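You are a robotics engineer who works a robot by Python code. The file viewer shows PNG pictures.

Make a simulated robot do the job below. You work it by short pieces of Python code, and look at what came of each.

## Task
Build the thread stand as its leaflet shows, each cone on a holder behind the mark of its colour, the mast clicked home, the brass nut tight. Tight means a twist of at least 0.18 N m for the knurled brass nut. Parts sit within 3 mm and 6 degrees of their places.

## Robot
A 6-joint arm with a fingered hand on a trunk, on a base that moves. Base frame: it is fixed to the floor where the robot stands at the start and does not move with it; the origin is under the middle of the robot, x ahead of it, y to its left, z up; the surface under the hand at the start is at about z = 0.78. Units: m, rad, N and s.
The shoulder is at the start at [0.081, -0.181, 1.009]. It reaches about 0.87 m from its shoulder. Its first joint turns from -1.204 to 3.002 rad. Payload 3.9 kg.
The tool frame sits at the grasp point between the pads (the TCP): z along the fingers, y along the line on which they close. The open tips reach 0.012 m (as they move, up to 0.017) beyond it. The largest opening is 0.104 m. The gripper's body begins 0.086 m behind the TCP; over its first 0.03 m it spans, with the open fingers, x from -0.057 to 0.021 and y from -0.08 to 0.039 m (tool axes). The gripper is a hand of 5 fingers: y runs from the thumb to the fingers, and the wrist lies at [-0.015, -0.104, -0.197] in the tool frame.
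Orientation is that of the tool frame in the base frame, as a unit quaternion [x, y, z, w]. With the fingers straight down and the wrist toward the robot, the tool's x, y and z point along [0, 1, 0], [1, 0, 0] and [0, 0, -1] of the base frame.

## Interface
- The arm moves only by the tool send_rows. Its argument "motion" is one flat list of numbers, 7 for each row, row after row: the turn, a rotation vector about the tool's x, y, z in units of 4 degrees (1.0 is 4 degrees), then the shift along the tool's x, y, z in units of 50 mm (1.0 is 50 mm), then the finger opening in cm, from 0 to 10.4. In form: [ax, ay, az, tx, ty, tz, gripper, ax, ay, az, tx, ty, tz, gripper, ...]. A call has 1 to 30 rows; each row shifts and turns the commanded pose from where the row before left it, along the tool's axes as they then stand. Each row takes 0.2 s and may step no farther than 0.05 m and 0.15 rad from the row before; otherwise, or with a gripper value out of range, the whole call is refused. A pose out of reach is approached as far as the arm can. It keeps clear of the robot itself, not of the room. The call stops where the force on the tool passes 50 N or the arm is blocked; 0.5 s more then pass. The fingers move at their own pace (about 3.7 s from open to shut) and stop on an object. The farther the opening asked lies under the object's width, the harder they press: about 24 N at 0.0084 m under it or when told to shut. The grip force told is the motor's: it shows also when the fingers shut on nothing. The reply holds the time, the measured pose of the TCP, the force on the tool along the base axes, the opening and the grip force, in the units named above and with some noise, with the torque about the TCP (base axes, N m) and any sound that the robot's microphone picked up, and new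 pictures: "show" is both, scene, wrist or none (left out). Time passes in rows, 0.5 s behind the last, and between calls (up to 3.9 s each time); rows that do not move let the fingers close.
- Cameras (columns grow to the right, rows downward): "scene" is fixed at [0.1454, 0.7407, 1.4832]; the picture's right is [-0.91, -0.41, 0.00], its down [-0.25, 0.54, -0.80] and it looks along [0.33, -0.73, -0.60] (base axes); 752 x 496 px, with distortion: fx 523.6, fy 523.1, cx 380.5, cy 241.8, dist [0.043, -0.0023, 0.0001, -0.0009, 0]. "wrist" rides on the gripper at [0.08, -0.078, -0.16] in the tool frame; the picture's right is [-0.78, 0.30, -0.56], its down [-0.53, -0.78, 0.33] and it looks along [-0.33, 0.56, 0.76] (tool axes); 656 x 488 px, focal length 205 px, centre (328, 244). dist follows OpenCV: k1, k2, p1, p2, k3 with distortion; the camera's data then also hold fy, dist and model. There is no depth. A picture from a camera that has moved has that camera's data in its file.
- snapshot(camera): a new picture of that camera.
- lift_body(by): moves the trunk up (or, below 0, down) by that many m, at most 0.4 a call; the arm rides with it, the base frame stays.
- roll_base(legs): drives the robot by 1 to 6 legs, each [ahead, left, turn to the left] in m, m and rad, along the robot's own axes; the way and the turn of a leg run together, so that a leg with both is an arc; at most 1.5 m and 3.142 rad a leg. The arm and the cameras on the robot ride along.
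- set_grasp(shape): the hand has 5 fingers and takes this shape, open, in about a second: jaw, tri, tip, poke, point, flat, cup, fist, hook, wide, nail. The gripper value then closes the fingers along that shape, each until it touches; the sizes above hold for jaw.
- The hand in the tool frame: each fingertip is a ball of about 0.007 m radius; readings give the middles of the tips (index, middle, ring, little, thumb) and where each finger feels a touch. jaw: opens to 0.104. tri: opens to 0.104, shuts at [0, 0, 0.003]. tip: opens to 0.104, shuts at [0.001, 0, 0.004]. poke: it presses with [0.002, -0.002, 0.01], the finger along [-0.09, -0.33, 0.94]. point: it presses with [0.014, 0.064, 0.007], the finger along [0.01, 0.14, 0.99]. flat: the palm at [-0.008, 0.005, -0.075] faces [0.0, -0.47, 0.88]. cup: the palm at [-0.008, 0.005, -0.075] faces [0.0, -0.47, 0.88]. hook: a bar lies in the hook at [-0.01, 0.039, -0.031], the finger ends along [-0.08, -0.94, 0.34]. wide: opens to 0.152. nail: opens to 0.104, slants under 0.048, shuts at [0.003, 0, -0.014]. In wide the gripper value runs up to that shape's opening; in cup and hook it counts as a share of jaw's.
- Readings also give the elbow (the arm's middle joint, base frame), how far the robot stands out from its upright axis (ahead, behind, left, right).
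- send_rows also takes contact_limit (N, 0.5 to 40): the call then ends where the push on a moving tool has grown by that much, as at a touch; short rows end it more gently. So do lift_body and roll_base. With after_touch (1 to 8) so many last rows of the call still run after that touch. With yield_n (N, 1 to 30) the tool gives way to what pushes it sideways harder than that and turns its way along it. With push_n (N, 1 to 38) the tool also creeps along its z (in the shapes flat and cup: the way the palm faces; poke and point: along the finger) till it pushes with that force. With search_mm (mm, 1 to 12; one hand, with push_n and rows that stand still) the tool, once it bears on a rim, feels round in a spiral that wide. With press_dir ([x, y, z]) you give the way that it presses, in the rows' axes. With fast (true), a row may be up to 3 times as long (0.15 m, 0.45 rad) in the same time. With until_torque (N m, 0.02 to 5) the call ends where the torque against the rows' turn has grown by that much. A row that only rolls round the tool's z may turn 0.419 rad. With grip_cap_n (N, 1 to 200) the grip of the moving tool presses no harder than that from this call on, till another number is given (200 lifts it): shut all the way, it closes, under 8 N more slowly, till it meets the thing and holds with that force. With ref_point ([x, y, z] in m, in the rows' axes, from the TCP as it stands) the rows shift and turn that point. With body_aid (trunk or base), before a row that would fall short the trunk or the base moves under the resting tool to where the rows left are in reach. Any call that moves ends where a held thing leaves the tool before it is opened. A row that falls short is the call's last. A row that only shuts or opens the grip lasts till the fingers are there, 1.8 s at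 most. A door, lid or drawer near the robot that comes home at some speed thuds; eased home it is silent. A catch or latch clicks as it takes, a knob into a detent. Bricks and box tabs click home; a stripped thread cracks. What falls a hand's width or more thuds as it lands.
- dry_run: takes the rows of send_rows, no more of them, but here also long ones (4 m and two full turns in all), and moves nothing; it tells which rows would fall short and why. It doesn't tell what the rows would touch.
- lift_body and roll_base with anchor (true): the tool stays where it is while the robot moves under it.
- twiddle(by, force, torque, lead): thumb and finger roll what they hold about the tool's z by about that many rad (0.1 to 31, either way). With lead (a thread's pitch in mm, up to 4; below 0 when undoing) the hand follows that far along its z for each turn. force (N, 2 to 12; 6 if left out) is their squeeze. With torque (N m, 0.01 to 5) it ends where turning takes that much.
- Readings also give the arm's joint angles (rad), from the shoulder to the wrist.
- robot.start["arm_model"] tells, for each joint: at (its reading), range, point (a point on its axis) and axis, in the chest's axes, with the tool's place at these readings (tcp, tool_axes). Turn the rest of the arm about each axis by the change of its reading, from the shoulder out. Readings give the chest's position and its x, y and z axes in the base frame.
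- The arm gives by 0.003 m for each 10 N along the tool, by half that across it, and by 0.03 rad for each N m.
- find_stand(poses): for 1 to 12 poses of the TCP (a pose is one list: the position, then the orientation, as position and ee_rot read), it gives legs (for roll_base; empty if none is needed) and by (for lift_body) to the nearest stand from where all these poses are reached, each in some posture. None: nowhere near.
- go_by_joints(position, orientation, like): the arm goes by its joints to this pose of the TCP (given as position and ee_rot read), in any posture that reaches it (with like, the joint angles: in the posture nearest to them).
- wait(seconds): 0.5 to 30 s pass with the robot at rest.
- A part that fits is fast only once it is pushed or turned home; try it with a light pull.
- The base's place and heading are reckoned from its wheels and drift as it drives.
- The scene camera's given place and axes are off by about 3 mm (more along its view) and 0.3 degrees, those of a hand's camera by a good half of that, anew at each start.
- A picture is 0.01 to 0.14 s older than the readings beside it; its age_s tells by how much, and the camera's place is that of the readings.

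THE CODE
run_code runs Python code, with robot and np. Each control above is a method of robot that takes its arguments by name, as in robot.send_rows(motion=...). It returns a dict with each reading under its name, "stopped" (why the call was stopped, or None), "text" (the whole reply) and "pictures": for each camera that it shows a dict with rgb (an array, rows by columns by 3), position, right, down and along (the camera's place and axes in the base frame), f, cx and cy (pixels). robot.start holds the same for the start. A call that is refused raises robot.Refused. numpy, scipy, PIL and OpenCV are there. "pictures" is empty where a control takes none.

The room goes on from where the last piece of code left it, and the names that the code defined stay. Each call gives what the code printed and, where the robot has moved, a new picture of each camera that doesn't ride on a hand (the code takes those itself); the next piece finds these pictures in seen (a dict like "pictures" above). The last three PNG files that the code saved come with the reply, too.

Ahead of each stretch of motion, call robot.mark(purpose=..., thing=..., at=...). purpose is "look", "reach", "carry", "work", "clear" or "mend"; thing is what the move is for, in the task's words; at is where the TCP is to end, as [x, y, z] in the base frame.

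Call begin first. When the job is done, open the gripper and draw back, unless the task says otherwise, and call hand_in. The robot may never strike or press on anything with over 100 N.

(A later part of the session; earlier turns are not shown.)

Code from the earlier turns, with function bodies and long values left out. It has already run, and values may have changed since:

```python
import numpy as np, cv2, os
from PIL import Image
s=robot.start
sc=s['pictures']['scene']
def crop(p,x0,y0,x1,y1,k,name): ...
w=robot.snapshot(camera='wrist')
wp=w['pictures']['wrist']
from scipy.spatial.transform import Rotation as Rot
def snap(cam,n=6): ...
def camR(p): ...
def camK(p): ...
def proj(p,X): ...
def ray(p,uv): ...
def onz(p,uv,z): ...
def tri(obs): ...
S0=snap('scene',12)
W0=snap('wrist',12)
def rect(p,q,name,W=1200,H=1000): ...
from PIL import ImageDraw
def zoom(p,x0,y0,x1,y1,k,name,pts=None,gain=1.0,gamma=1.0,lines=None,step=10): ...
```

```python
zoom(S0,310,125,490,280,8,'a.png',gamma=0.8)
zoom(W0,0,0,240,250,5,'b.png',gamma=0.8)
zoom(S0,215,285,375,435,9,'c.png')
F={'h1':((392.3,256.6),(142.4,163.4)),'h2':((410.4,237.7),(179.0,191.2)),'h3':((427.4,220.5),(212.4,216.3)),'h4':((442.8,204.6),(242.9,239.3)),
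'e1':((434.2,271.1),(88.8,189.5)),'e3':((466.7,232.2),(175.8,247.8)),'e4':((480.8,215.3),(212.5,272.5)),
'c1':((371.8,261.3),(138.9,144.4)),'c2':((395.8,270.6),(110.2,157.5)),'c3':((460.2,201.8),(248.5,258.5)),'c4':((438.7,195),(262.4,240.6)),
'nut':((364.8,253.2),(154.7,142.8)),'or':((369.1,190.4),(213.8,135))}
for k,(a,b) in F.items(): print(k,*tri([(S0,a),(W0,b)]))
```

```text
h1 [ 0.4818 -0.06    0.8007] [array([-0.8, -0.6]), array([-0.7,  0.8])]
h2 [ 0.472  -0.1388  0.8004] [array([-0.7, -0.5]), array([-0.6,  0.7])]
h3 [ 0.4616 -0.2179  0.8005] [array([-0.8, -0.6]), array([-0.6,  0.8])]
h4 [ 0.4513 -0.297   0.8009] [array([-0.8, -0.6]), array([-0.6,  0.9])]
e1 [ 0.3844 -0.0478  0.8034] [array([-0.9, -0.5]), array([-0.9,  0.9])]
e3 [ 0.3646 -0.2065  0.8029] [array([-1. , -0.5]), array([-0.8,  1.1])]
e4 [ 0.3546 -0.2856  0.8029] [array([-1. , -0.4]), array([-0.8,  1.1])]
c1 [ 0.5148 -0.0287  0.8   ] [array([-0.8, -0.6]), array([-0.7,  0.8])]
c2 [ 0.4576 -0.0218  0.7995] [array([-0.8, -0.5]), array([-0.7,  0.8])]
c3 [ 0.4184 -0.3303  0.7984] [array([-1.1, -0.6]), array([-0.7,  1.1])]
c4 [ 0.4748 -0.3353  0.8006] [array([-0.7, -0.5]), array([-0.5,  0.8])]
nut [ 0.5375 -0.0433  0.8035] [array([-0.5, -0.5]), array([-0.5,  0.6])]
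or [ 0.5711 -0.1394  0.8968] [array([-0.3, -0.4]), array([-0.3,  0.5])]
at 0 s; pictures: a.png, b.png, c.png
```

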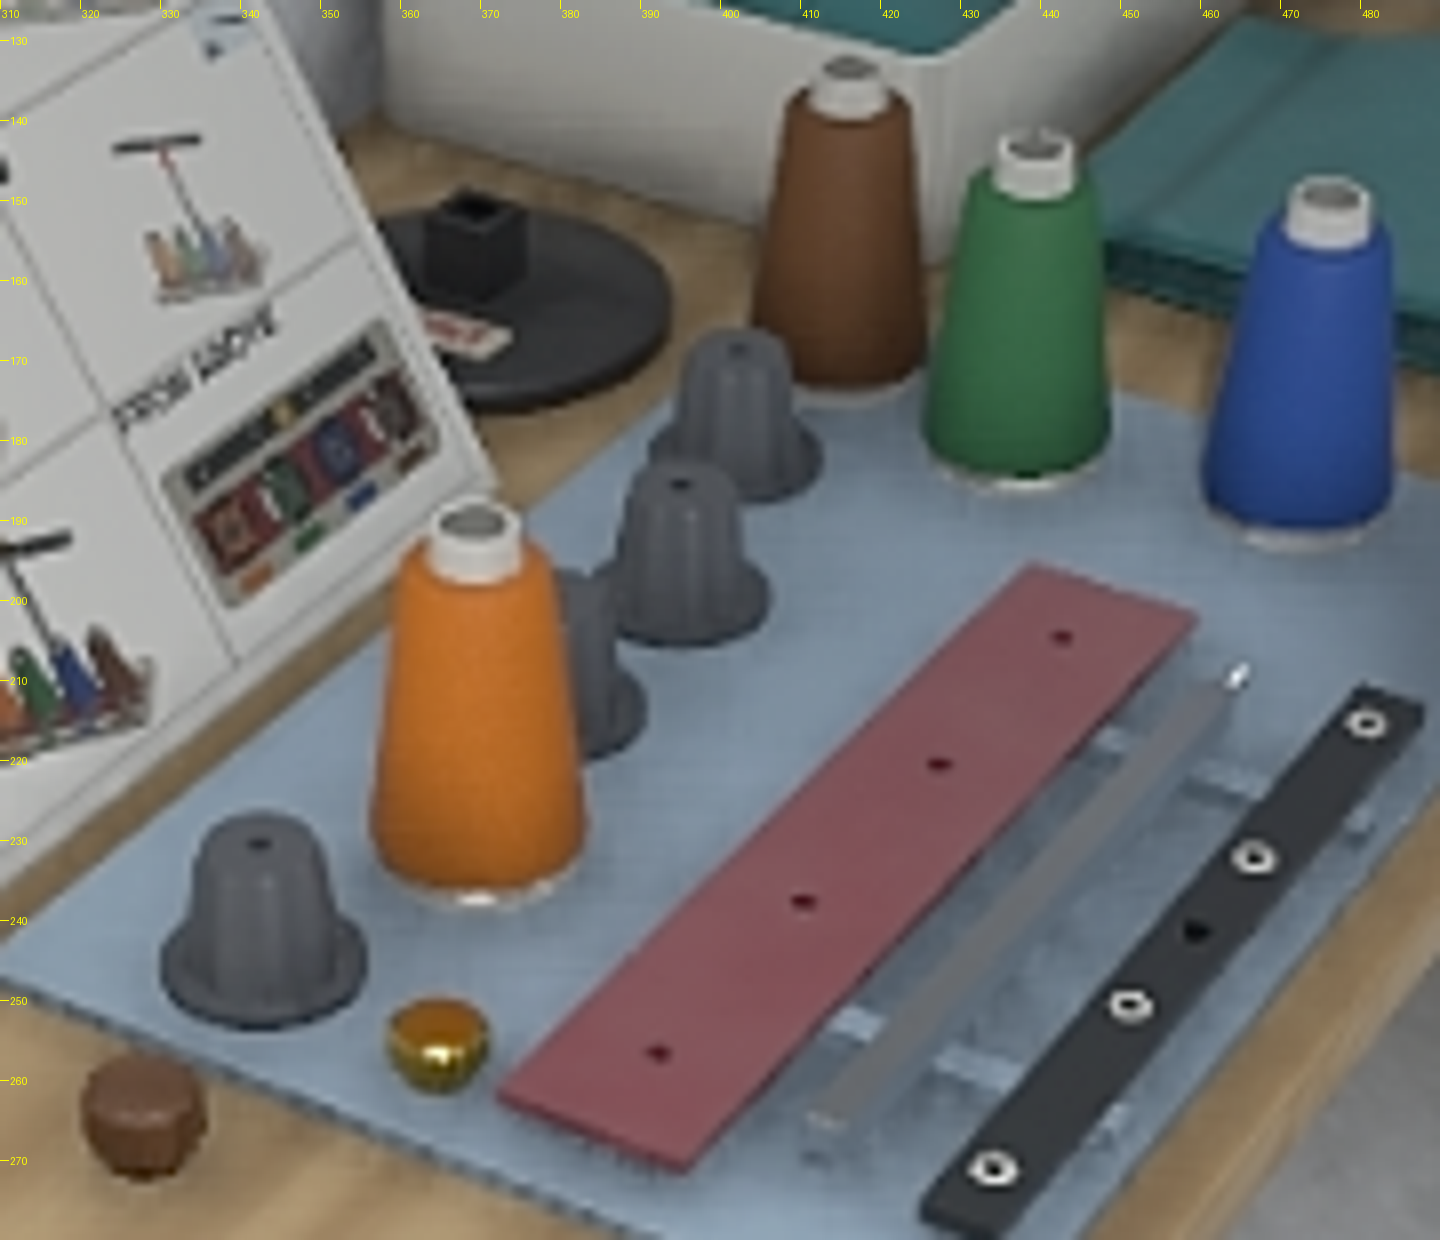

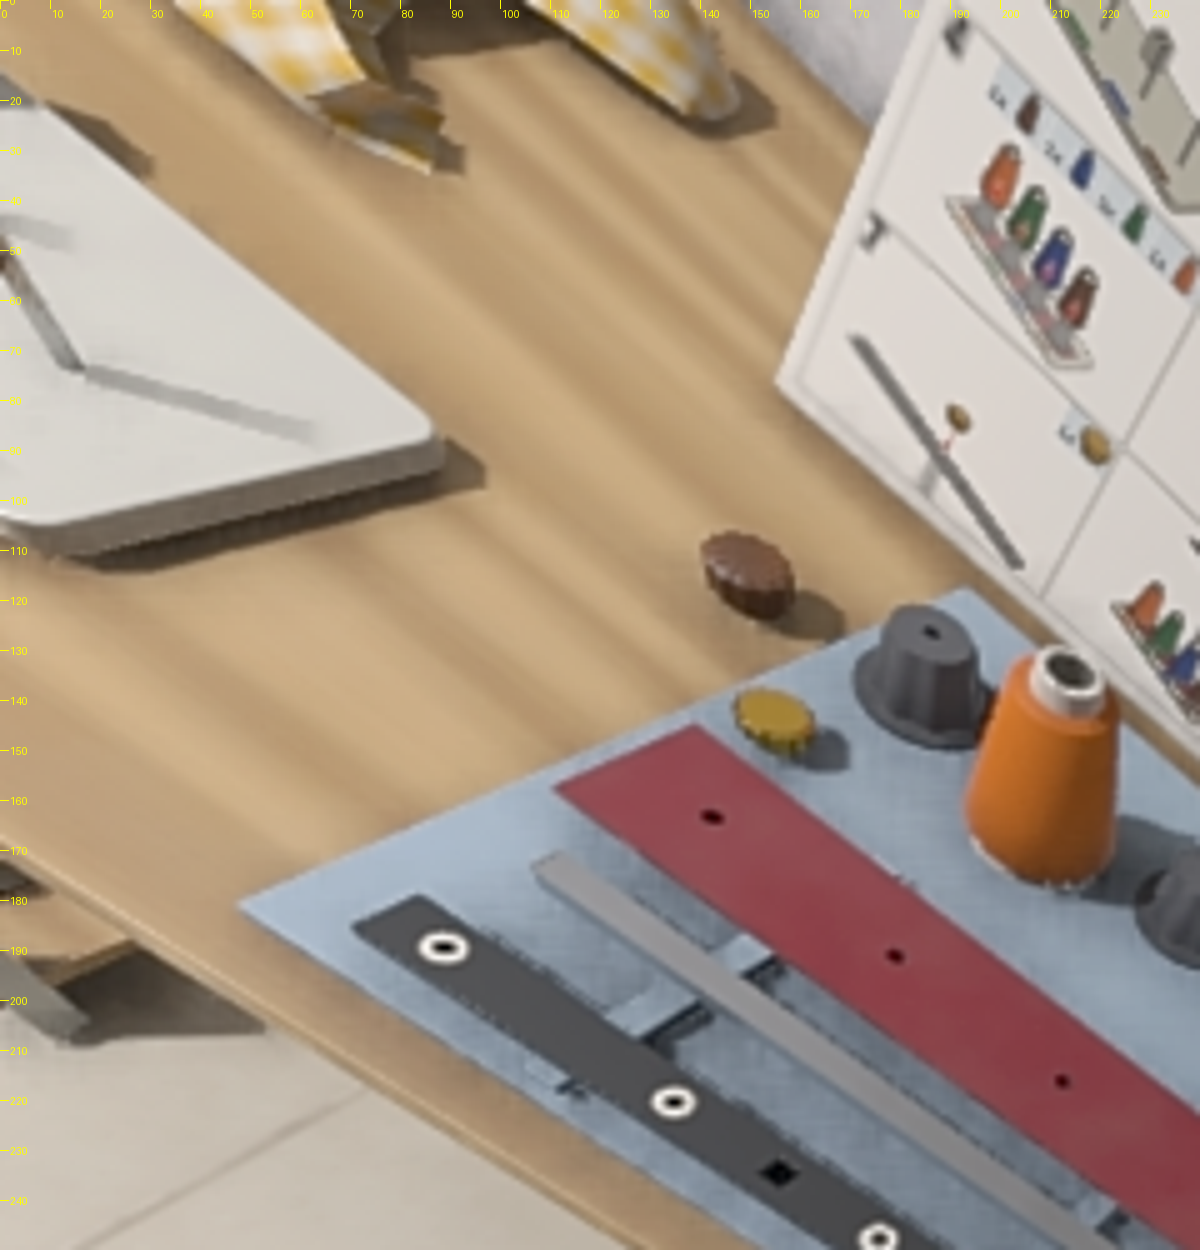

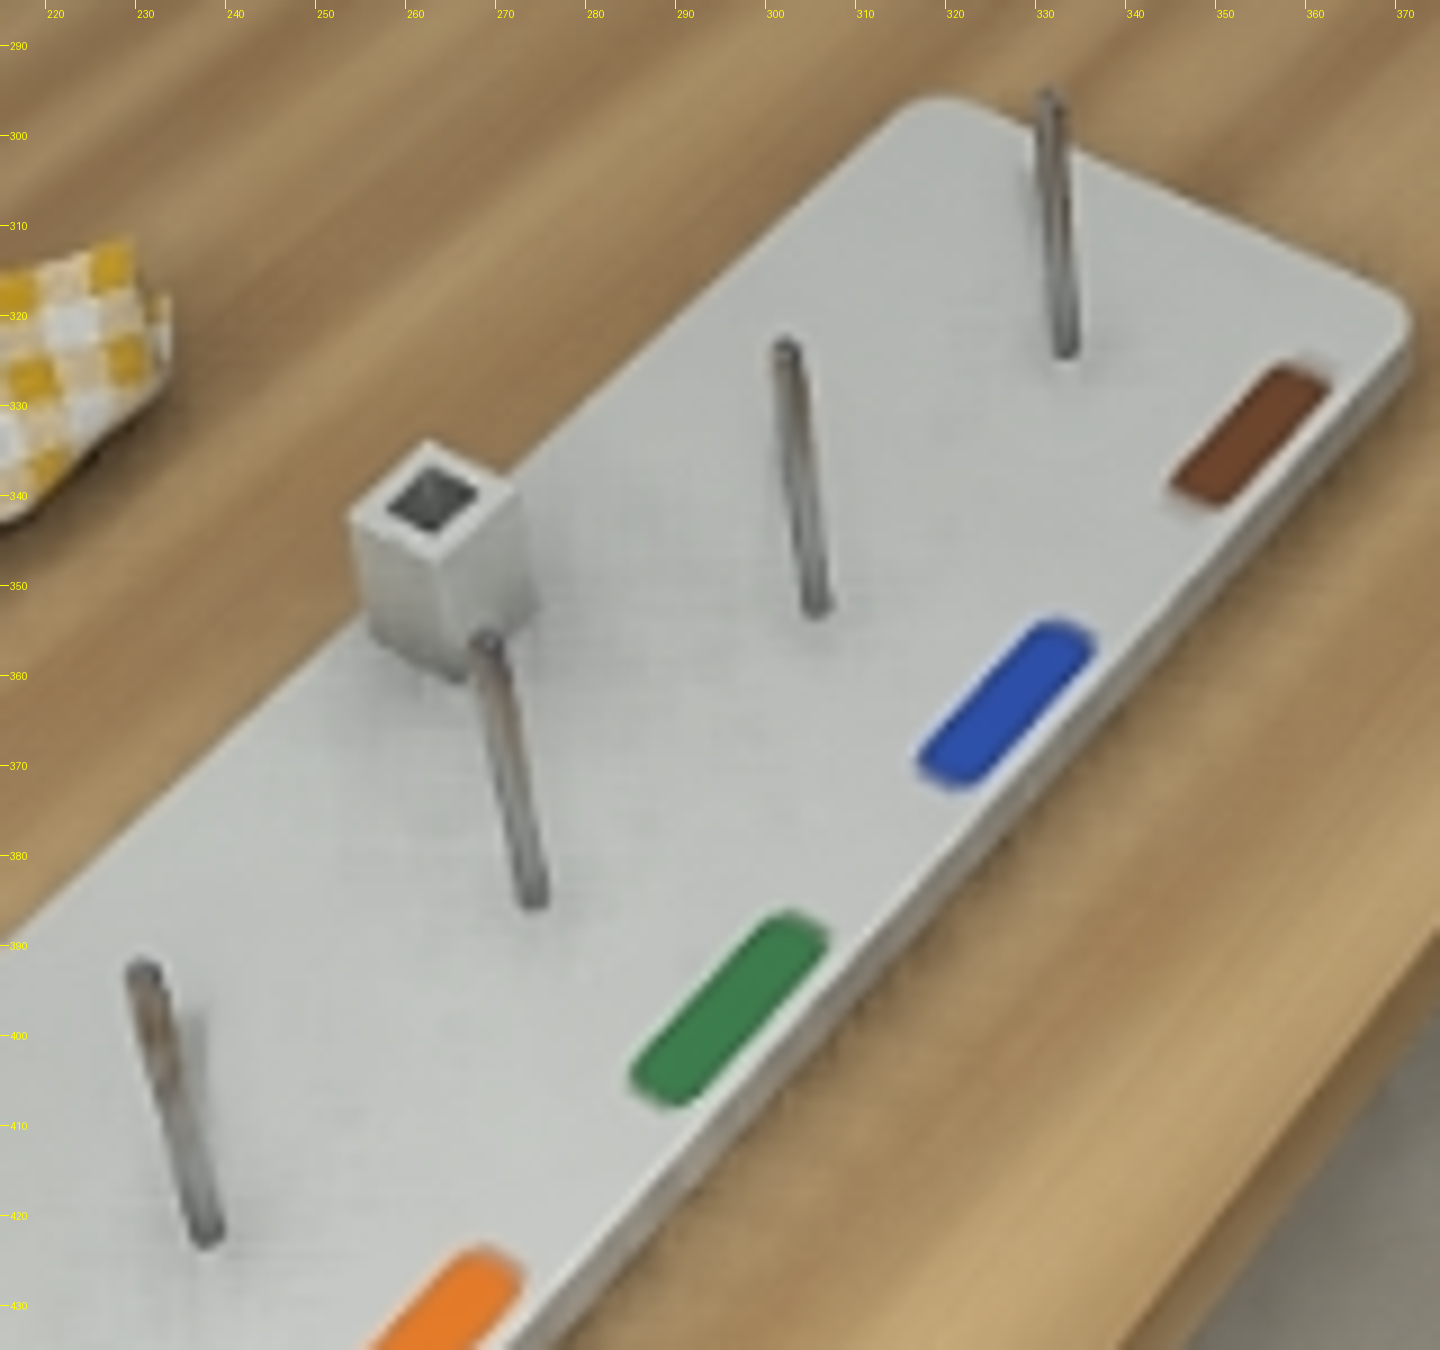

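```python
F.update({'or':((369.1,190.4),(213.8,133.5)),'HA':((342.5,230.5),(186.3,126.4)),'HC':((395.1,185.5),(267.8,195.9)),'HD':((402.4,168.6),(298.6,211.6)),
'br':((416,133.5),(333,218)),'gr':((439.5,143.4),(314.4,233.6)),'bl':((476.5,149.7),(301.2,269.8)),
'e2':((451.3,250.6),(134.8,220.3)),'sq':((459.5,241.4),(155.6,234.5)),'p4b':((333.5,323.6),(14.3,72.3))})
P={}
for k,(a,b) in F.items():
    P[k],e=tri([(S0,a),(W0,b)]);print(k,P[k],e)
P['HB']=onz(W0,(242.8,174.6),P['HC'][2]);print('HB',P['HB'])
zb=P['p4b'][2]
pb=[(238,422.2),(274.3,384.6),(305.7,352.3),(333.5,323.6)];pt=[(230.8,392.5),(268.9,355.7),(302.3,323.2),(331.5,295.2)]
for a,b in zip(pb,pt):
    X=onz(S0,a,zb)
    hs=np.linspace(0.03,0.09,601);e=[np.linalg.norm(proj(S0,X+[0,0,h])[0]-b) for h in hs];print(X,hs[np.argmin(e)],min(e))
X=onz(S0,(265.7,361),zb);hs=np.linspace(0.0,0.09,901);e=[np.linalg.norm(proj(S0,X+[0,0,h])[0]-(263.2,347.3)) for h in hs];h=hs[np.argmin(e)];print(X,h,min(e))
for uv in [(263.2,347.3),(253.5,342),(262.6,333.7),(272.3,339),(263,344.3),(257.7,341.2),(262.8,336.7),(268.3,339.8),(262.9,340.5)]: print(onz(S0,uv,zb+h))
print('mast',[onz(W0,uv,0.803) for uv in[(106,173),(112,170),(226,252),(224,256),(230,259)]])
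print('mat',tri([(S0,(431,295.5)),(W0,(47.5,181))]),tri([(S0,(307,246)),(W0,(193,117.3))]))
print('leaflet',tri([(S0,(263,273)),(W0,(155,76))]),tri([(S0,(319.5,76.5)),(W0,(363,106))]),onz(W0,(289.5,195),0.78))
for k in range(7): print(k,s['arm_model']['range'][k])
```

```text
h1 [ 0.4818 -0.06    0.8007] [array([-0.8, -0.6]), array([-0.7,  0.8])]
h2 [ 0.472  -0.1388  0.8004] [array([-0.7, -0.5]), array([-0.6,  0.7])]
h3 [ 0.4616 -0.2179  0.8005] [array([-0.8, -0.6]), array([-0.6,  0.8])]
h4 [ 0.4513 -0.297   0.8009] [array([-0.8, -0.6]), array([-0.6,  0.9])]
e1 [ 0.3844 -0.0478  0.8034] [array([-0.9, -0.5]), array([-0.9,  0.9])]
e3 [ 0.3646 -0.2065  0.8029] [array([-1. , -0.5]), array([-0.8,  1.1])]
e4 [ 0.3546 -0.2856  0.8029] [array([-1. , -0.4]), array([-0.8,  1.1])]
c1 [ 0.5148 -0.0287  0.8   ] [array([-0.8, -0.6]), array([-0.7,  0.8])]
c2 [ 0.4576 -0.0218  0.7995] [array([-0.8, -0.5]), array([-0.7,  0.8])]
c3 [ 0.4184 -0.3303  0.7984] [array([-1.1, -0.6]), array([-0.7,  1.1])]
c4 [ 0.4748 -0.3353  0.8006] [array([-0.7, -0.5]), array([-0.5,  0.8])]
nut [ 0.5375 -0.0433  0.8035] [array([-0.5, -0.5]), array([-0.5,  0.6])]
or [ 0.5714 -0.1383  0.8984] [array([-0.7, -0.8]), array([-0.7,  0.9])]
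HA [ 0.6013 -0.0652  0.8304] [array([-0.7, -0.8]), array([-0.6,  0.8])]
HC [ 0.5726 -0.287   0.8307] [array([-0.7, -0.7]), array([-0.6,  0.8])]
HD [ 0.5886 -0.3727  0.8312] [array([-0.6, -0.7]), array([-0.6,  0.7])]
br [ 0.5814 -0.4441  0.8996] [array([-0.5, -0.7]), array([-0.6,  0.7])]
gr [ 0.5082 -0.4165  0.8987] [array([-0.8, -0.8]), array([-0.7,  0.9])]
bl [ 0.4149 -0.4232  0.8969] [array([-0.9, -0.6]), array([-0.7,  1.1])]
e2 [ 0.3744 -0.1273  0.8033] [array([-1. , -0.5]), array([-0.9,  1. ])]
sq [ 0.3689 -0.1666  0.803 ] [array([-1.1, -0.5]), array([-1. ,  1.2])]
p4b [0.5031 0.1603 0.7971] [array([-0.9, -0.7]), array([-0.9,  0.8])]
HB [ 0.5851 -0.2132  0.8307]
[0.5333 0.3984 0.7971] 0.06939999999999999 0.5441980569905154
[0.5225 0.3188 0.7971] 0.0685 0.1049148382725418
[0.5116 0.2403 0.7971] 0.0698 0.17498048504643723
[0.5008 0.1612 0.7971] 0.06939999999999999 0.10608075830251056
[0.5629 0.2839 0.7971] 0.033499999999999995 0.11599508646051662
[0.5627 0.2838 0.8306]
[0.584  0.2806 0.8306]
[0.5811 0.259  0.8306]
[0.5594 0.2624 0.8306]
[0.5668 0.2785 0.8306]
[0.5787 0.2764 0.8306]
[0.5768 0.2645 0.8306]
[0.5645 0.2666 0.8306]
[0.5718 0.2716 0.8306]
mast [array([ 0.4277, -0.0406,  0.803 ]), array([ 0.4385, -0.0418,  0.803 ]), array([ 0.4077, -0.2835,  0.803 ]), array([ 0.398, -0.285,  0.803]), array([ 0.3985, -0.2983,  0.803 ])]
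mat (array([0.3708, 0.0047, 0.7852]), [array([-0.7, -0.4]), array([-0.8,  0.7])]) (array([ 0.6748, -0.0336,  0.7872]), [array([-0.6, -0.7]), array([-0.5,  0.6])])
leaflet (array([0.7101, 0.0829, 0.7865]), [array([-0.6, -0.7]), array([-0.4,  0.6])]) (array([ 0.8007, -0.3497,  1.0453]), [array([-0.1, -0.4]), array([-0.3,  0.3])]) [ 0.6649 -0.3341  0.78  ]
0 [-1.15192, 2.96706]
1 [-0.40143, 2.56563]
2 [0.0, 0.0]
3 [0.03491, 2.51327]
4 [-2.86234, 2.86234]
5 [-2.00713, 2.00713]
6 [-3.00197, 3.00197]
at 0 s; pictures: none, as the robot has not moved
```

```python
from scipy.optimize import least_squares
AM=s['arm_model'];q0=np.array(AM['at']);rng=np.array(AM['range']);JI=[0,1,3,4,5,6]
last=s
def orth(M):
    u,_,vt=np.linalg.svd(M);return u@vt
def fk(q,cp=None,ca=None,allp=False):
    cp=np.array(last['chest position'] if cp is None else cp);C=orth(np.array(last['chest axes'] if ca is None else ca).T)
    R=np.eye(3);t=np.zeros(3);pts=[]
    for j in JI:
        a=np.array(AM['axis'][j]);a=a/np.linalg.norm(a);p=np.array(AM['point'][j])
        pts.append(cp+C@(R@p+t))
        Rj=Rot.from_rotvec(a*(q[j]-q0[j])).as_matrix();t=R@(p-Rj@p)+t;R=R@Rj
    pos=cp+C@(R@np.array(AM['tcp'])+t);Rt=C@R@orth(np.array(AM['tool_axes']).T)
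    return (pos,Rt,pts) if allp else (pos,Rt)
print(fk(q0),Rot.from_quat(s['ee_rot']).as_matrix())
RD=np.array([[0,1,0],[1,0,0],[0,0,-1.]]).T
def Rz(d): return Rot.from_euler('z',d,degrees=True).as_matrix()
def Rx(d): return Rot.from_euler('x',d,degrees=True).as_matrix()
def Ry(d): return Rot.from_euler('y',d,degrees=True).as_matrix()
def down(yaw): return Rz(yaw)@RD
def ik(p,R,qi,cp=None,ca=None):
    def f(x):
        q=np.zeros(7);q[JI]=x;a,b=fk(q,cp,ca);return np.r_[a-p,0.2*Rot.from_matrix(b@R.T).as_rotvec()]
    r=least_squares(f,np.clip(np.array(qi)[JI],rng[JI,0]+1e-3,rng[JI,1]-1e-3),bounds=(rng[JI,0],rng[JI,1]),max_nfev=60)
    q=np.zeros(7);q[JI]=r.x;return q,np.linalg.norm(r.fun)
def ikall(p,R,cp=None,ca=None,n=16):
    out=[];g=np.random.default_rng(0)
    for i in range(n):
        q,e=ik(p,R,q0 if i==0 else g.uniform(rng[:,0],rng[:,1]),cp,ca)
        if e<1e-3 and not any(np.abs(q-o).max()<0.05 for o in out): out.append(q)
    return out
def pose(p,R): return [float(v) for v in list(p)+list(Rot.from_matrix(R).as_quat())]
YW=-7.5
tests={'strip':([0.463,-0.208,0.80],down(YW)),'stripP':([0.515,0.25,0.80],down(YW)),'stripPh':([0.515,0.25,0.88],down(YW)),'pin1':([0.535,0.398,0.84],down(YW)),'pin1y40':([0.535,0.398,0.84],down(40)),'pin1hi':([0.535,0.398,1.0],down(40)),'brown':([0.581,-0.444,0.87],down(0)),'nut':([0.573,0.271,1.07],down(20)),'bar':([0.573,0.271,1.08],down(YW))}
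cp0=np.array(s['chest position'])
for k,(p,R) in tests.items():
    print(k,ik(np.array(p),R,q0),ik(np.array(p),R,q0,cp0+[0,0.15,0]))
    print('   ',robot.find_stand(poses=[pose(p,R)])['text'])
print(robot.find_stand(poses=[pose(*v) for v in tests.values()]))
```

```text
(array([ 0.3176, -0.3721,  1.1106]), array([[-0.0014,  1.    ,  0.0008],
       [ 1.    ,  0.0014, -0.0019],
       [-0.0019,  0.0008, -1.    ]])) [[-0.0028  1.      0.0014]
 [ 1.      0.0028  0.0042]
 [ 0.0042  0.0014 -1.    ]]
strip (array([-0.2323,  2.4981,  0.    ,  2.5133,  0.5164, -0.6909,  2.2248]), np.float64(0.008201132677995698)) (array([ 0.2536,  1.3033,  0.    ,  2.3962,  0.8557, -1.4112,  0.9344]), np.float64(0.014052753596003269))
    legs: []
by: 0.0
stripP (array([ 1.8176, -0.4014,  0.    ,  0.0349,  0.5209, -1.397 ,  0.3315]), np.float64(0.24533657759561772)) (array([ 0.9492, -0.4014,  0.    ,  1.7631,  0.0999, -2.0071,  0.2646]), np.float64(0.16790926367466574))
    legs: [[-0.075, 0.0, 0.0], [0.0, 0.0, 0.524]]
by: 0.0
stripPh (array([ 1.9994, -0.4014,  0.    ,  0.0349,  0.5461, -1.5452,  0.428 ]), np.float64(0.2432916243553323)) (array([ 1.0913, -0.4014,  0.    ,  1.7559,  0.1347, -2.0071,  0.3051]), np.float64(0.1735539336181524))
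    legs: [[-0.15, 0.15, 0.0], [0.0, 0.0, 0.262]]
by: 0.0
pin1 (array([ 1.8197, -0.4014,  0.    ,  0.0349,  0.8515, -1.2047,  0.1218]), np.float64(0.3124174001044289)) (array([ 1.9094, -0.4014,  0.    ,  0.0349,  0.5132, -1.4381,  0.376 ]), np.float64(0.2339663203979419))
    legs: [[-0.075, 0.15, 0.0], [0.0, 0.0, 0.524]]
by: 0.0
pin1y40 (array([ 1.7762, -0.4014,  0.    ,  0.0349,  1.1527, -1.1887, -0.7636]), np.float64(0.25454353230422244)) (array([ 1.8829, -0.4014,  0.    ,  0.0349,  0.8112, -1.3804, -0.4875]), np.float64(0.17921358970364737))
    legs: [[-0.075, 0.15, 0.0], [0.0, 0.0, 0.524]]
by: 0.0
pin1hi (array([ 2.1434, -0.4014,  0.    ,  0.0349,  1.099 , -1.3717, -0.4001]), np.float64(0.25038751805320764)) (array([ 2.2273, -0.4014,  0.    ,  0.0349,  0.8346, -1.5623, -0.2532]), np.float64(0.16324802321361206))
    legs: [[-0.075, 0.15, 0.0], [0.0, 0.0, 0.524]]
by: 0.1
brown (array([ 0.9645,  0.8108,  0.    ,  1.7706,  0.8275, -1.7519,  0.1467]), np.float64(3.5981819463416403e-13)) (array([ 1.1914,  0.9164,  0.    ,  1.2116,  0.8714, -1.6156, -0.283 ]), np.float64(4.637826301414269e-15))
    legs: []
by: 0.0
nut (array([ 2.3472, -0.4014,  0.    ,  0.0349,  0.7319, -1.5073,  0.099 ]), np.float64(0.16929535867752807)) (array([ 1.972 , -0.4014,  0.    ,  0.8346,  0.3473, -2.0071,  0.2219]), np.float64(0.09994107949423693))
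    legs: [[0.0, 0.0, 0.524]]
by: 0.2
bar (array([ 2.3814, -0.4014,  0.    ,  0.0349,  0.5857, -1.595 ,  0.5624]), np.float64(0.1990021821857441)) (array([ 2.4097, -0.4014,  0.    ,  0.0349,  0.2803, -1.7695,  0.554 ]), np.float64(0.11938105734965143))
    legs: [[0.0, 0.075, 0.0], [0.0, 0.0, 0.524]]
by: 0.2
{'stopped': None, 'text': 'legs: None\nby: None', 'legs': None, 'by': None, 'pictures': {}}
at 0 s; pictures: scene
```

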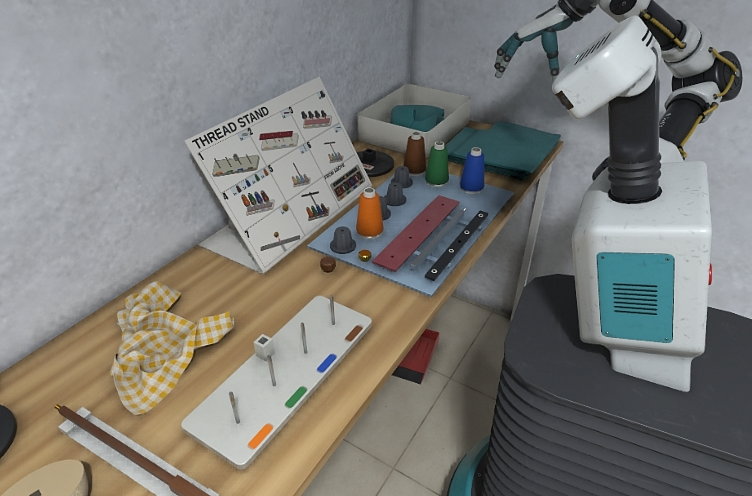

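```python
AX=np.array([np.array(AM['axis'][j])/np.linalg.norm(AM['axis'][j]) for j in JI]);PT=np.array([AM['point'][j] for j in JI]);TC=np.array(AM['tcp']);TA=orth(np.array(AM['tool_axes']).T)
LO=rng[JI,0];HI=rng[JI,1]
def skew(a): return np.array([[0,-a[2],a[1]],[a[2],0,-a[0]],[-a[1],a[0],0]])
KS=[skew(a) for a in AX]
def bfk(Q):
    n=len(Q);R=np.tile(np.eye(3),(n,1,1));t=np.zeros((n,3));A=[];Pp=[]
    for j in range(6):
        A.append(R@AX[j]);Pp.append(R@PT[j]+t)
        d=(Q[:,j]-q0[JI[j]])[:,None,None];Rj=np.eye(3)+np.sin(d)*KS[j]+(1-np.cos(d))*(KS[j]@KS[j])
        t=np.einsum('nij,nj->ni',R,PT[j]-Rj@PT[j])+t;R=R@Rj
    p=R@TC+t;A=np.stack(A,1);Pp=np.stack(Pp,1)
    J=np.concatenate([np.cross(A,p[:,None]-Pp),0.25*A],2).transpose(0,2,1)
    return p,R@TA,J,Pp
def bik(p,R,Q,it=30):
    Q=Q.copy()
    for i in range(it):
        a,b,J,_=bfk(Q);e=np.c_[p-a,0.25*Rot.from_matrix(R@b.transpose(0,2,1)).as_rotvec()]
        lam=1e-5+0.05*(e**2).sum(1)
        dq=np.linalg.solve(J.transpose(0,2,1)@J+lam[:,None,None]*np.eye(6),np.einsum('nij,ni->nj',J,e)[...,None])[...,0]
        dq*=np.minimum(1,0.4/np.abs(dq).max(1).clip(1e-9))[:,None];Q=np.clip(Q+dq,LO,HI)
    a,b,J,Pp=bfk(Q);e=np.linalg.norm(np.c_[p-a,0.25*Rot.from_matrix(R@b.transpose(0,2,1)).as_rotvec()],axis=1)
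    sv=np.linalg.svd(J,compute_uv=False)[:,-1];mg=np.minimum(Q-LO,HI-Q).min(1)
    return Q,e,sv,mg
C0=orth(np.array(s['chest axes']).T)
def chest(bx,by,hd,dz): return np.array([bx,by,dz])+Rz(hd)@cp0,Rz(hd)@C0
QN=np.array([0.6,0.4,1.5,0.4,-1.4,0.3])
G={'strip':([0.463,-0.208,0.80],[YW]),'stripH':([0.463,-0.208,0.88],[YW]),'stripP':([0.515,0.25,0.80],[YW]),'stripPh':([0.515,0.25,0.89],[YW]),
'pin1':([0.535,0.398,0.84],[0,20,40,60]),'pin1h':([0.535,0.398,0.98],[0,20,40,60]),'HA':([0.601,-0.065,0.82],[0,20]),'HD':([0.589,-0.373,0.82],[0,20]),'HDh':([0.589,-0.373,0.93],[0,20]),
'brown':([0.581,-0.444,0.87],[-40,-20,0]),'blue':([0.415,-0.423,0.87],[-60,-40,-20,0]),'blueh':([0.415,-0.423,0.95],[-60,-40,-20,0]),'green':([0.508,-0.417,0.87],[-60,-40,-20,0]),'mid':([0.52,-0.1,0.98],[-20,0,20])}
import itertools,time
t0=time.time()
st=list(itertools.product([-0.1,-0.05,0,0.04],[0.0,0.08,0.16,0.24,0.32],[-10,0,10,20,30,40],[0,0.1,0.2,0.3]))
it=[(k,np.array(p),y) for k,(p,ys) in G.items() for y in ys]
Ps=[];Rs=[]
DN={y:down(y) for _,_,y in it}
for x in st:
    c,C=chest(*x)
    for k,p,y in it: Ps.append(C.T@(p-c));Rs.append(C.T@DN[y])
Q,e,sv,mg=bik(np.array(Ps),np.array(Rs),np.tile(QN,(len(Ps),1)),22)
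score=np.where(e<1e-3,np.minimum(sv*4,mg),-e).reshape(len(st),len(it))
ks=list(G);gs=np.stack([score[:,[i for i,x in enumerate(it) if x[0]==k]].max(1) for k in ks],1)
print(ks,time.time()-t0)
for i in np.argsort(-gs.min(1))[:14]: print(st[i],np.round(gs[i],3))
```

```text
['strip', 'stripH', 'stripP', 'stripPh', 'pin1', 'pin1h', 'HA', 'HD', 'HDh', 'brown', 'blue', 'blueh', 'green', 'mid'] 1.2124683856964111
(-0.1, 0.24, 10, 0.2) [ 0.197 -0.071 -0.02  -0.055 -0.016 -0.045  0.441 -0.067 -0.047 -0.057  0.048 -0.029  0.184  0.246]
(-0.1, 0.16, 20, 0.3) [ 0.272 -0.035  0.086  0.019  0.092  0.03   0.427 -0.042  0.128 -0.026 -0.021 -0.072  0.214  0.211]
(-0.1, 0.24, 10, 0.1) [-0.076 -0.073 -0.057 -0.071 -0.041 -0.04   0.408 -0.048 -0.041 -0.049 -0.034 -0.041  0.177  0.193]
(-0.1, 0.24, 10, 0) [-0.076 -0.067 -0.071 -0.061 -0.044 -0.015  0.331 -0.04  -0.048 -0.048 -0.043 -0.003  0.167 -0.002]
(0, 0.32, 10, 0.3) [ 0.13  -0.038  0.082 -0.007  0.023 -0.052  0.369 -0.085 -0.068 -0.085  0.101  0.021  0.074 -0.077]
(-0.1, 0.24, 20, 0.3) [ 0.175 -0.034  0.226  0.184  0.21   0.166  0.347 -0.086 -0.069 -0.085  0.035 -0.044  0.062 -0.034]
(-0.1, 0.08, 20, 0.3) [ 0.399  0.184 -0.007 -0.062 -0.005 -0.045  0.465  0.177  0.203  0.222 -0.042 -0.087  0.254  0.329]
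(-0.1, 0.24, 10, 0.3) [ 0.306  0.247  0.051 -0.015  0.035 -0.028  0.364 -0.087 -0.064 -0.084  0.218  0.082 -0.003  0.329]
(-0.1, 0.32, 0, 0) [ 0.203  0.204 -0.086 -0.076 -0.078 -0.043  0.379 -0.084 -0.092 -0.092  0.167  0.138 -0.042 -0.003]
(-0.1, 0.32, 10, 0.1) [-0.073 -0.077  0.116  0.1    0.097 -0.003  0.344 -0.094 -0.088 -0.089  0.039  0.032 -0.037  0.161]
(-0.1, 0.16, 30, 0.3) [ 0.062 -0.069  0.263  0.229  0.271  0.241  0.363 -0.058  0.077 -0.047 -0.05  -0.094  0.087 -0.085]
(-0.1, 0.32, 0, 0.1) [ 0.265  0.21  -0.072 -0.086 -0.075 -0.072  0.387 -0.094 -0.082 -0.095  0.179  0.17  -0.039  0.183]
(-0.1, 0.32, 10, 0) [-0.078 -0.07   0.1   -0.007  0.047 -0.024  0.312 -0.087 -0.083 -0.095  0.035  0.098 -0.035  0.075]
(-0.05, 0.24, 10, 0.3) [ 0.273 -0.005 -0.015 -0.073 -0.032 -0.097  0.432 -0.068 -0.016 -0.054  0.122 -0.04   0.211  0.219]
at 0 s; pictures: none, as the robot has not moved
```

```python
def search(G,st,top=8,QN=QN):
    it=[(k,np.array(p),(down(y) if np.isscalar(y) else y)) for k,(p,ys) in G.items() for y in ys]
    pp=np.array([x[1] for x in it]);RR=np.array([x[2] for x in it])
    Ps=[];Rs=[]
    for x in st:
        c,C=chest(*x);Ps.append((pp-c)@C);Rs.append(C.T@RR)
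    Ps=np.concatenate(Ps);Rs=np.concatenate(Rs)
    Q,e,sv,mg=bik(Ps,Rs,np.tile(QN,(len(Ps),1)),22)
    score=np.where(e<1e-3,np.minimum(sv*4,mg),-e).reshape(len(st),len(it))
    ks=list(G);idx=[[i for i,x in enumerate(it) if x[0]==k] for k in ks];gs=np.stack([score[:,i].max(1) for i in idx],1)
    print(ks)
    for i in np.argsort(-gs.min(1))[:top]: print(np.round(st[i],2),np.round(gs[i],2),[int(score[i,j].argmax()) for j in idx])
st=list(itertools.product([-0.22,-0.18,-0.14,-0.1,-0.06,-0.02],[-0.08,-0.04,0.0,0.04,0.08,0.12,0.16,0.2,0.24],[5,10,15,20,25,30,35,40],[0,0.1,0.2,0.26,0.32]))
G['pin1']=([0.535,0.398,0.84],[0,30,60]);G['pin1h']=([0.535,0.398,0.97],[0,30,60]);G['mid']=([0.56,-0.1,0.96],[-20,0,20])
G['blueh']=([0.45,-0.38,0.92],[-80,-60,-40,-20,0]);G['blue']=([0.415,-0.423,0.87],[-80,-60,-40,-20,0]);G['stripH']=([0.48,-0.15,0.86],[YW])
search(G,st)
G2={k:v for k,v in G.items() if k not in('blue','blueh','brown','green')}
search(G2,st)
```

```text
['strip', 'stripH', 'stripP', 'stripPh', 'pin1', 'pin1h', 'HA', 'HD', 'HDh', 'brown', 'blue', 'blueh', 'green', 'mid']
[-0.14  0.08 25.    0.32] [ 0.36  0.38  0.14  0.08 -0.03  0.11  0.4  -0.03  0.17 -0.01  0.13  0.1   0.25  0.41] [0, 0, 0, 0, 1, 2, 0, 0, 0, 0, 0, 0, 0, 0]
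[-0.14  0.08 20.    0.26] [ 0.37  0.35  0.02 -0.03 -0.02  0.01  0.46  0.12  0.2   0.16  0.03  0.13  0.25  0.41] [0, 0, 0, 0, 1, 2, 0, 0, 0, 0, 0, 0, 0, 0]
[-0.18  0.08 20.    0.2 ] [ 0.32  0.33  0.05  0.01 -0.03 -0.02  0.41 -0.01  0.15 -0.    0.07  0.18  0.24  0.4 ] [0, 0, 0, 0, 1, 1, 0, 0, 0, 0, 0, 0, 0, 1]
[-0.1   0.04 25.    0.32] [ 0.4   0.37  0.04 -0.02 -0.03  0.    0.45  0.19  0.16  0.24 -0.02 -0.02  0.23  0.4 ] [0, 0, 0, 0, 2, 2, 0, 0, 1, 0, 0, 0, 0, 0]
[-0.1   0.12 20.    0.32] [ 0.35  0.36  0.05 -0.02  0.06 -0.01  0.43 -0.03  0.18  0.08  0.13  0.08  0.26  0.39] [0, 0, 0, 0, 2, 2, 0, 0, 0, 0, 0, 0, 0, 0]
[-0.18  0.08 20.    0.  ] [-0.03  0.11 -0.01 -0.01 -0.01 -0.03  0.38  0.15  0.11  0.11 -0.03 -0.    0.18  0.05] [0, 0, 0, 0, 2, 2, 1, 0, 0, 0, 0, 1, 0, 2]
[-0.14  0.12 20.    0.26] [ 0.32  0.3   0.07  0.01  0.09  0.05  0.44 -0.04  0.15 -0.02 -0.    0.08  0.23  0.39] [0, 0, 0, 0, 2, 2, 0, 0, 0, 1, 0, 0, 0, 0]
[-0.14  0.16 15.    0.2 ] [ 0.25  0.25 -0.   -0.04  0.03 -0.    0.44 -0.04  0.06 -0.03  0.04  0.15  0.22  0.35] [0, 0, 0, 0, 2, 2, 0, 0, 0, 0, 0, 0, 0, 1]
['strip', 'stripH', 'stripP', 'stripPh', 'pin1', 'pin1h', 'HA', 'HD', 'HDh', 'mid']
[-0.1   0.08 30.    0.32] [0.26 0.21 0.15 0.1  0.17 0.13 0.43 0.12 0.1  0.26] [0, 0, 0, 0, 2, 2, 0, 0, 1, 0]
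[-0.14  0.08 25.    0.26] [0.27 0.25 0.1  0.05 0.04 0.09 0.46 0.13 0.15 0.35] [0, 0, 0, 0, 1, 2, 0, 0, 0, 0]
[-0.1   0.04 30.    0.32] [0.33 0.29 0.11 0.05 0.03 0.09 0.45 0.16 0.06 0.32] [0, 0, 0, 0, 1, 2, 0, 0, 1, 0]
[-0.18  0.08 25.    0.2 ] [0.19 0.21 0.13 0.1  0.02 0.14 0.41 0.03 0.14 0.33] [0, 0, 0, 0, 1, 2, 0, 0, 0, 1]
[-0.1   0.08 25.    0.32] [0.34 0.32 0.08 0.01 0.1  0.04 0.44 0.14 0.14 0.35] [0, 0, 0, 0, 2, 2, 0, 0, 0, 0]
[-0.14  0.04 40.    0.32] [0.2  0.   0.33 0.31 0.11 0.34 0.38 0.08 0.07 0.13] [0, 0, 0, 0, 1, 2, 0, 0, 1, 0]
[-0.14  0.04 30.    0.26] [0.21 0.19 0.14 0.09 0.   0.14 0.47 0.17 0.08 0.32] [0, 0, 0, 0, 1, 2, 0, 0, 1, 0]
[-0.14  0.08 30.    0.26] [ 0.1  -0.01  0.18  0.15  0.2   0.18  0.44  0.12  0.09  0.25] [0, 0, 0, 0, 2, 2, 0, 0, 1, 0]
at 0 s; pictures: none, as the robot has not moved
```

```python
LOG=[]
def upd(r,show=True):
    global last
    last=r;LOG.append({k:v for k,v in r.items() if k!='pictures'})
    if show: print(r['text'])
    return r
robot.mark(purpose='reach',thing='red strip',at=[0.463,-0.208,0.80])
upd(robot.lift_body(by=0.31))
```

```text
time_s: 4.5
position: [0.3168, -0.3775, 1.4181]
ee_rot: [0.707, 0.708, 0.0, 0.001]
force: [-0.2, -0.3, 0.2]
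moment: [0.0, 0.01, -0.01]
finger_gap: 0.1039
finger_force: 0.0
shape: jaw
fingertips: [[0.0061, 0.0581, 0.0031], [-0.0106, 0.0583, 0.0042], [-0.0279, 0.059, -0.0001], [-0.0429, 0.0571, -0.0181], [-0.0006, -0.059, 0.0015]]
joint angles: [0.628, 2.176, 0.0, 2.175, 2.075, -1.227, 0.515]
elbow: [-0.075, -0.4506, 1.5109]
trunk travel left (down, up): [-0.442, 0.015]
robot x, y, heading: [-0.0027, -0.0003, 0.002]
stands out: [0.393, 0.284, 0.284, 0.539]
chest position: [-0.0313, -0.0044, 1.3389]
chest axes: [[1.0, 0.0, -0.0002], [0.0, 1.0, 0.0034], [0.0002, -0.0034, 1.0]]
at 5 s; pictures: scene
```

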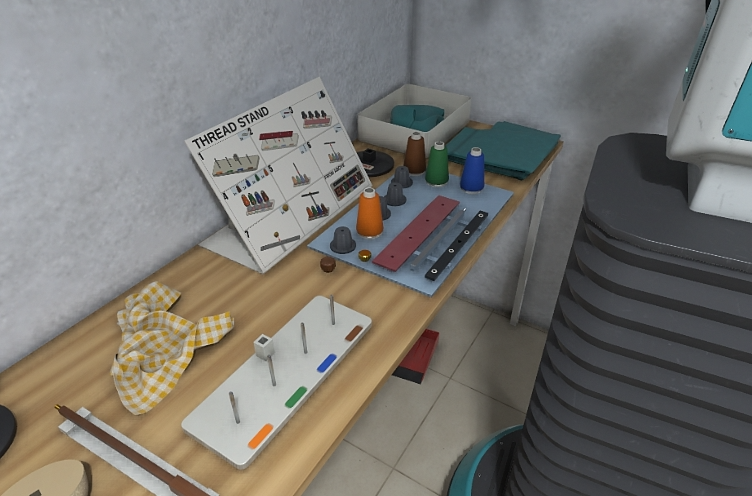

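```python
W1=snap('wrist',8);zoom(W1,0,0,656,488,2,'a.png',step=50)
cp0=np.array(last['chest position'])-[-0.0027,-0.0003,0];C0=orth(np.array(last['chest axes']).T)
st=list(itertools.product(np.arange(-0.12,0.05,0.02),np.arange(0.02,0.22,0.02),[20,23,26,29,32,35,38],[0]))
G2['stripH']=([0.468,-0.19,0.86],[YW]);G2['pin4']=([0.503,0.16,0.84],[0,20,40]);G2['pin4h']=([0.503,0.16,0.97],[0,20,40])
search(G2,st,top=10)
def relpose(p,R,bx,by,hd):
    x,y,h=last['robot x, y, heading'];Rr=Rz(np.degrees(h))@Rz(-hd)
    return pose(np.array([x,y,0])+Rr@(np.array(p)-[bx,by,0]),Rr@R)
```

```text
['strip', 'stripH', 'stripP', 'stripPh', 'pin1', 'pin1h', 'HA', 'HD', 'HDh', 'mid', 'pin4', 'pin4h']
[-0.04  0.12 29.    0.  ] [0.28 0.14 0.15 0.09 0.17 0.12 0.42 0.09 0.12 0.29 0.46 0.4 ] [0, 0, 0, 0, 2, 2, 0, 0, 1, 0, 2, 2]
[-0.04  0.1  32.    0.  ] [0.28 0.1  0.17 0.12 0.16 0.15 0.43 0.13 0.08 0.26 0.47 0.4 ] [0, 0, 0, 0, 2, 2, 0, 0, 1, 0, 2, 2]
[-0.06  0.1  32.    0.  ] [0.29 0.15 0.2  0.15 0.08 0.18 0.41 0.09 0.11 0.3  0.47 0.42] [0, 0, 0, 0, 1, 2, 0, 0, 1, 0, 2, 2]
[-0.04  0.1  29.    0.  ] [0.32 0.2  0.13 0.07 0.07 0.1  0.43 0.13 0.12 0.32 0.41 0.41] [0, 0, 0, 0, 1, 2, 0, 0, 1, 0, 2, 2]
[-0.04  0.08 32.    0.  ] [0.31 0.17 0.15 0.09 0.08 0.12 0.44 0.14 0.06 0.3  0.42 0.42] [0, 0, 0, 0, 1, 2, 0, 0, 1, 0, 2, 2]
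[-0.02  0.12 29.    0.  ] [0.27 0.08 0.12 0.06 0.14 0.08 0.43 0.13 0.1  0.26 0.43 0.38] [0, 0, 0, 0, 2, 2, 0, 0, 1, 0, 2, 2]
[-0.04  0.12 26.    0.  ] [0.32 0.23 0.11 0.05 0.1  0.07 0.42 0.07 0.15 0.35 0.4  0.4 ] [0, 0, 0, 0, 2, 2, 0, 0, 0, 0, 2, 2]
[-0.02  0.14 26.    0.  ] [0.27 0.13 0.11 0.04 0.12 0.06 0.42 0.09 0.12 0.29 0.43 0.39] [0, 0, 0, 0, 2, 2, 0, 0, 1, 0, 2, 2]
[-0.02  0.1  29.    0.  ] [0.3  0.15 0.1  0.03 0.12 0.06 0.44 0.15 0.07 0.29 0.38 0.37] [0, 0, 0, 0, 2, 2, 0, 0, 1, 0, 2, 2]
[-0.02  0.12 26.    0.  ] [0.31 0.19 0.08 0.01 0.1  0.03 0.44 0.14 0.13 0.32 0.37 0.36] [0, 0, 0, 0, 2, 2, 0, 0, 1, 0, 2, 2]
at 5 s; pictures: a.png
```

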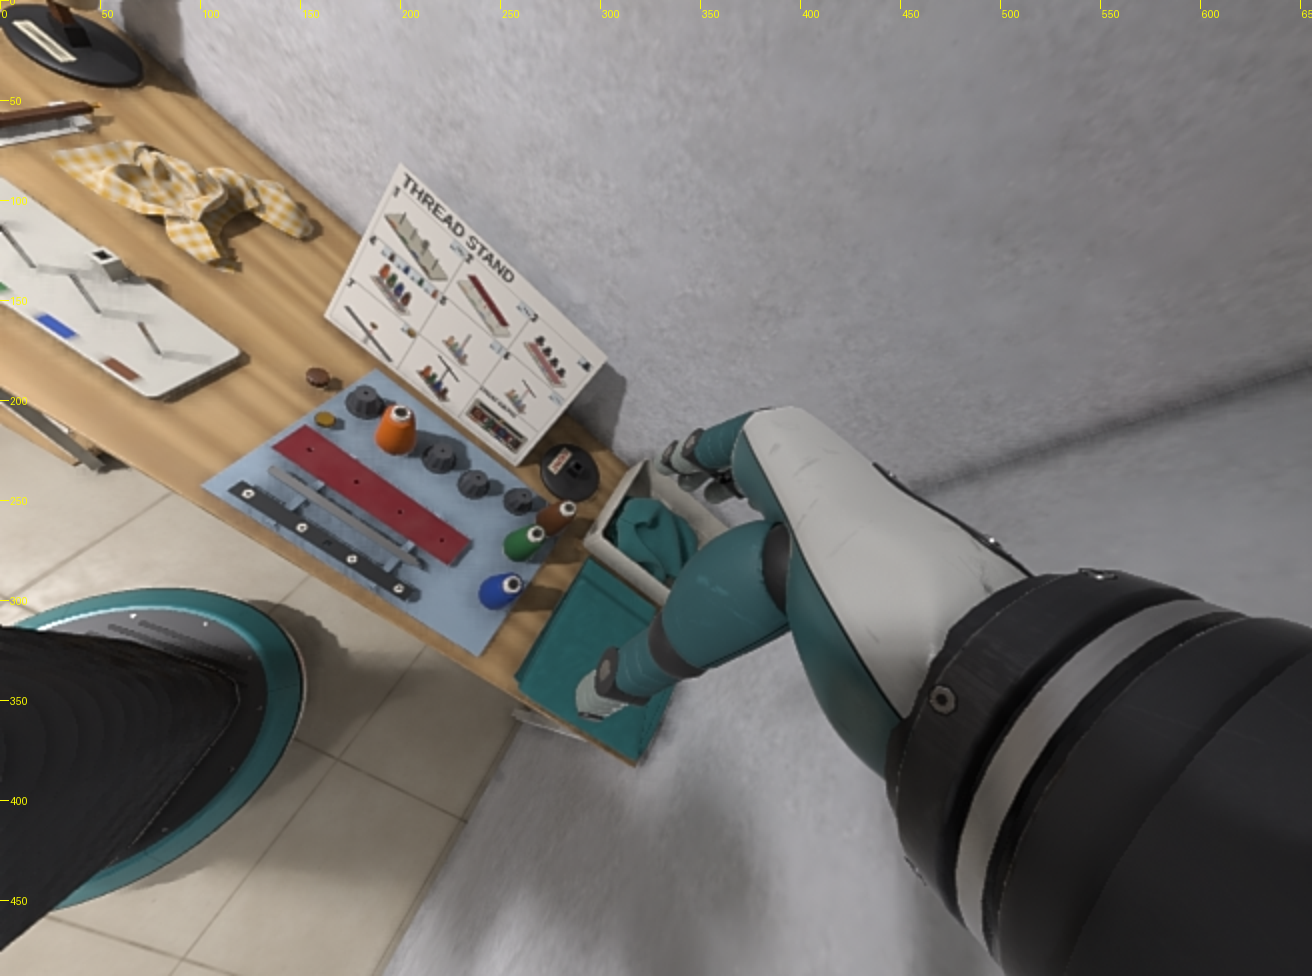

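```python
ST=(-0.047,0.11,30.5)
for k,(p,ys) in G2.items():
    out=[]
    for y in ys:
        r=robot.find_stand(poses=[relpose(p,down(y),*ST)]);out.append((y,r['legs'],r['by']))
    print(k,out)
print(onz(W1,(36,22),0.79))
```

```text
strip [(-7.5, [], 0.0)]
stripH [(-7.5, [], 0.0)]
stripP [(-7.5, [], -0.1)]
stripPh [(-7.5, [], 0.0)]
pin1 [(0, [[0.075, 0.075, 0.0]], -0.1), (30, [[0.0, 0.075, 0.0]], -0.2), (60, [[0.075, 0.0, 0.0]], -0.1)]
pin1h [(0, [[0.075, 0.075, 0.0]], 0.0), (30, [[0.0, 0.0, 0.262]], -0.1), (60, [[0.075, 0.0, 0.0]], 0.0)]
HA [(0, [], -0.1), (20, [], -0.1)]
HD [(0, [[0.075, -0.15, 0.0]], 0.0), (20, [[0.0, -0.225, 0.0]], 0.0)]
HDh [(0, [[-0.075, -0.15, 0.0]], 0.0), (20, [[-0.075, -0.15, 0.0]], 0.0)]
mid [(-20, [], 0.0), (0, [], 0.0), (20, [], 0.0)]
pin4 [(0, [], 0.0), (20, [], 0.0), (40, [], 0.0)]
pin4h [(0, [], 0.0), (20, [], 0.0), (40, [], 0.0)]
[0.8782 0.5888 0.79  ]
at 5 s; pictures: scene
```

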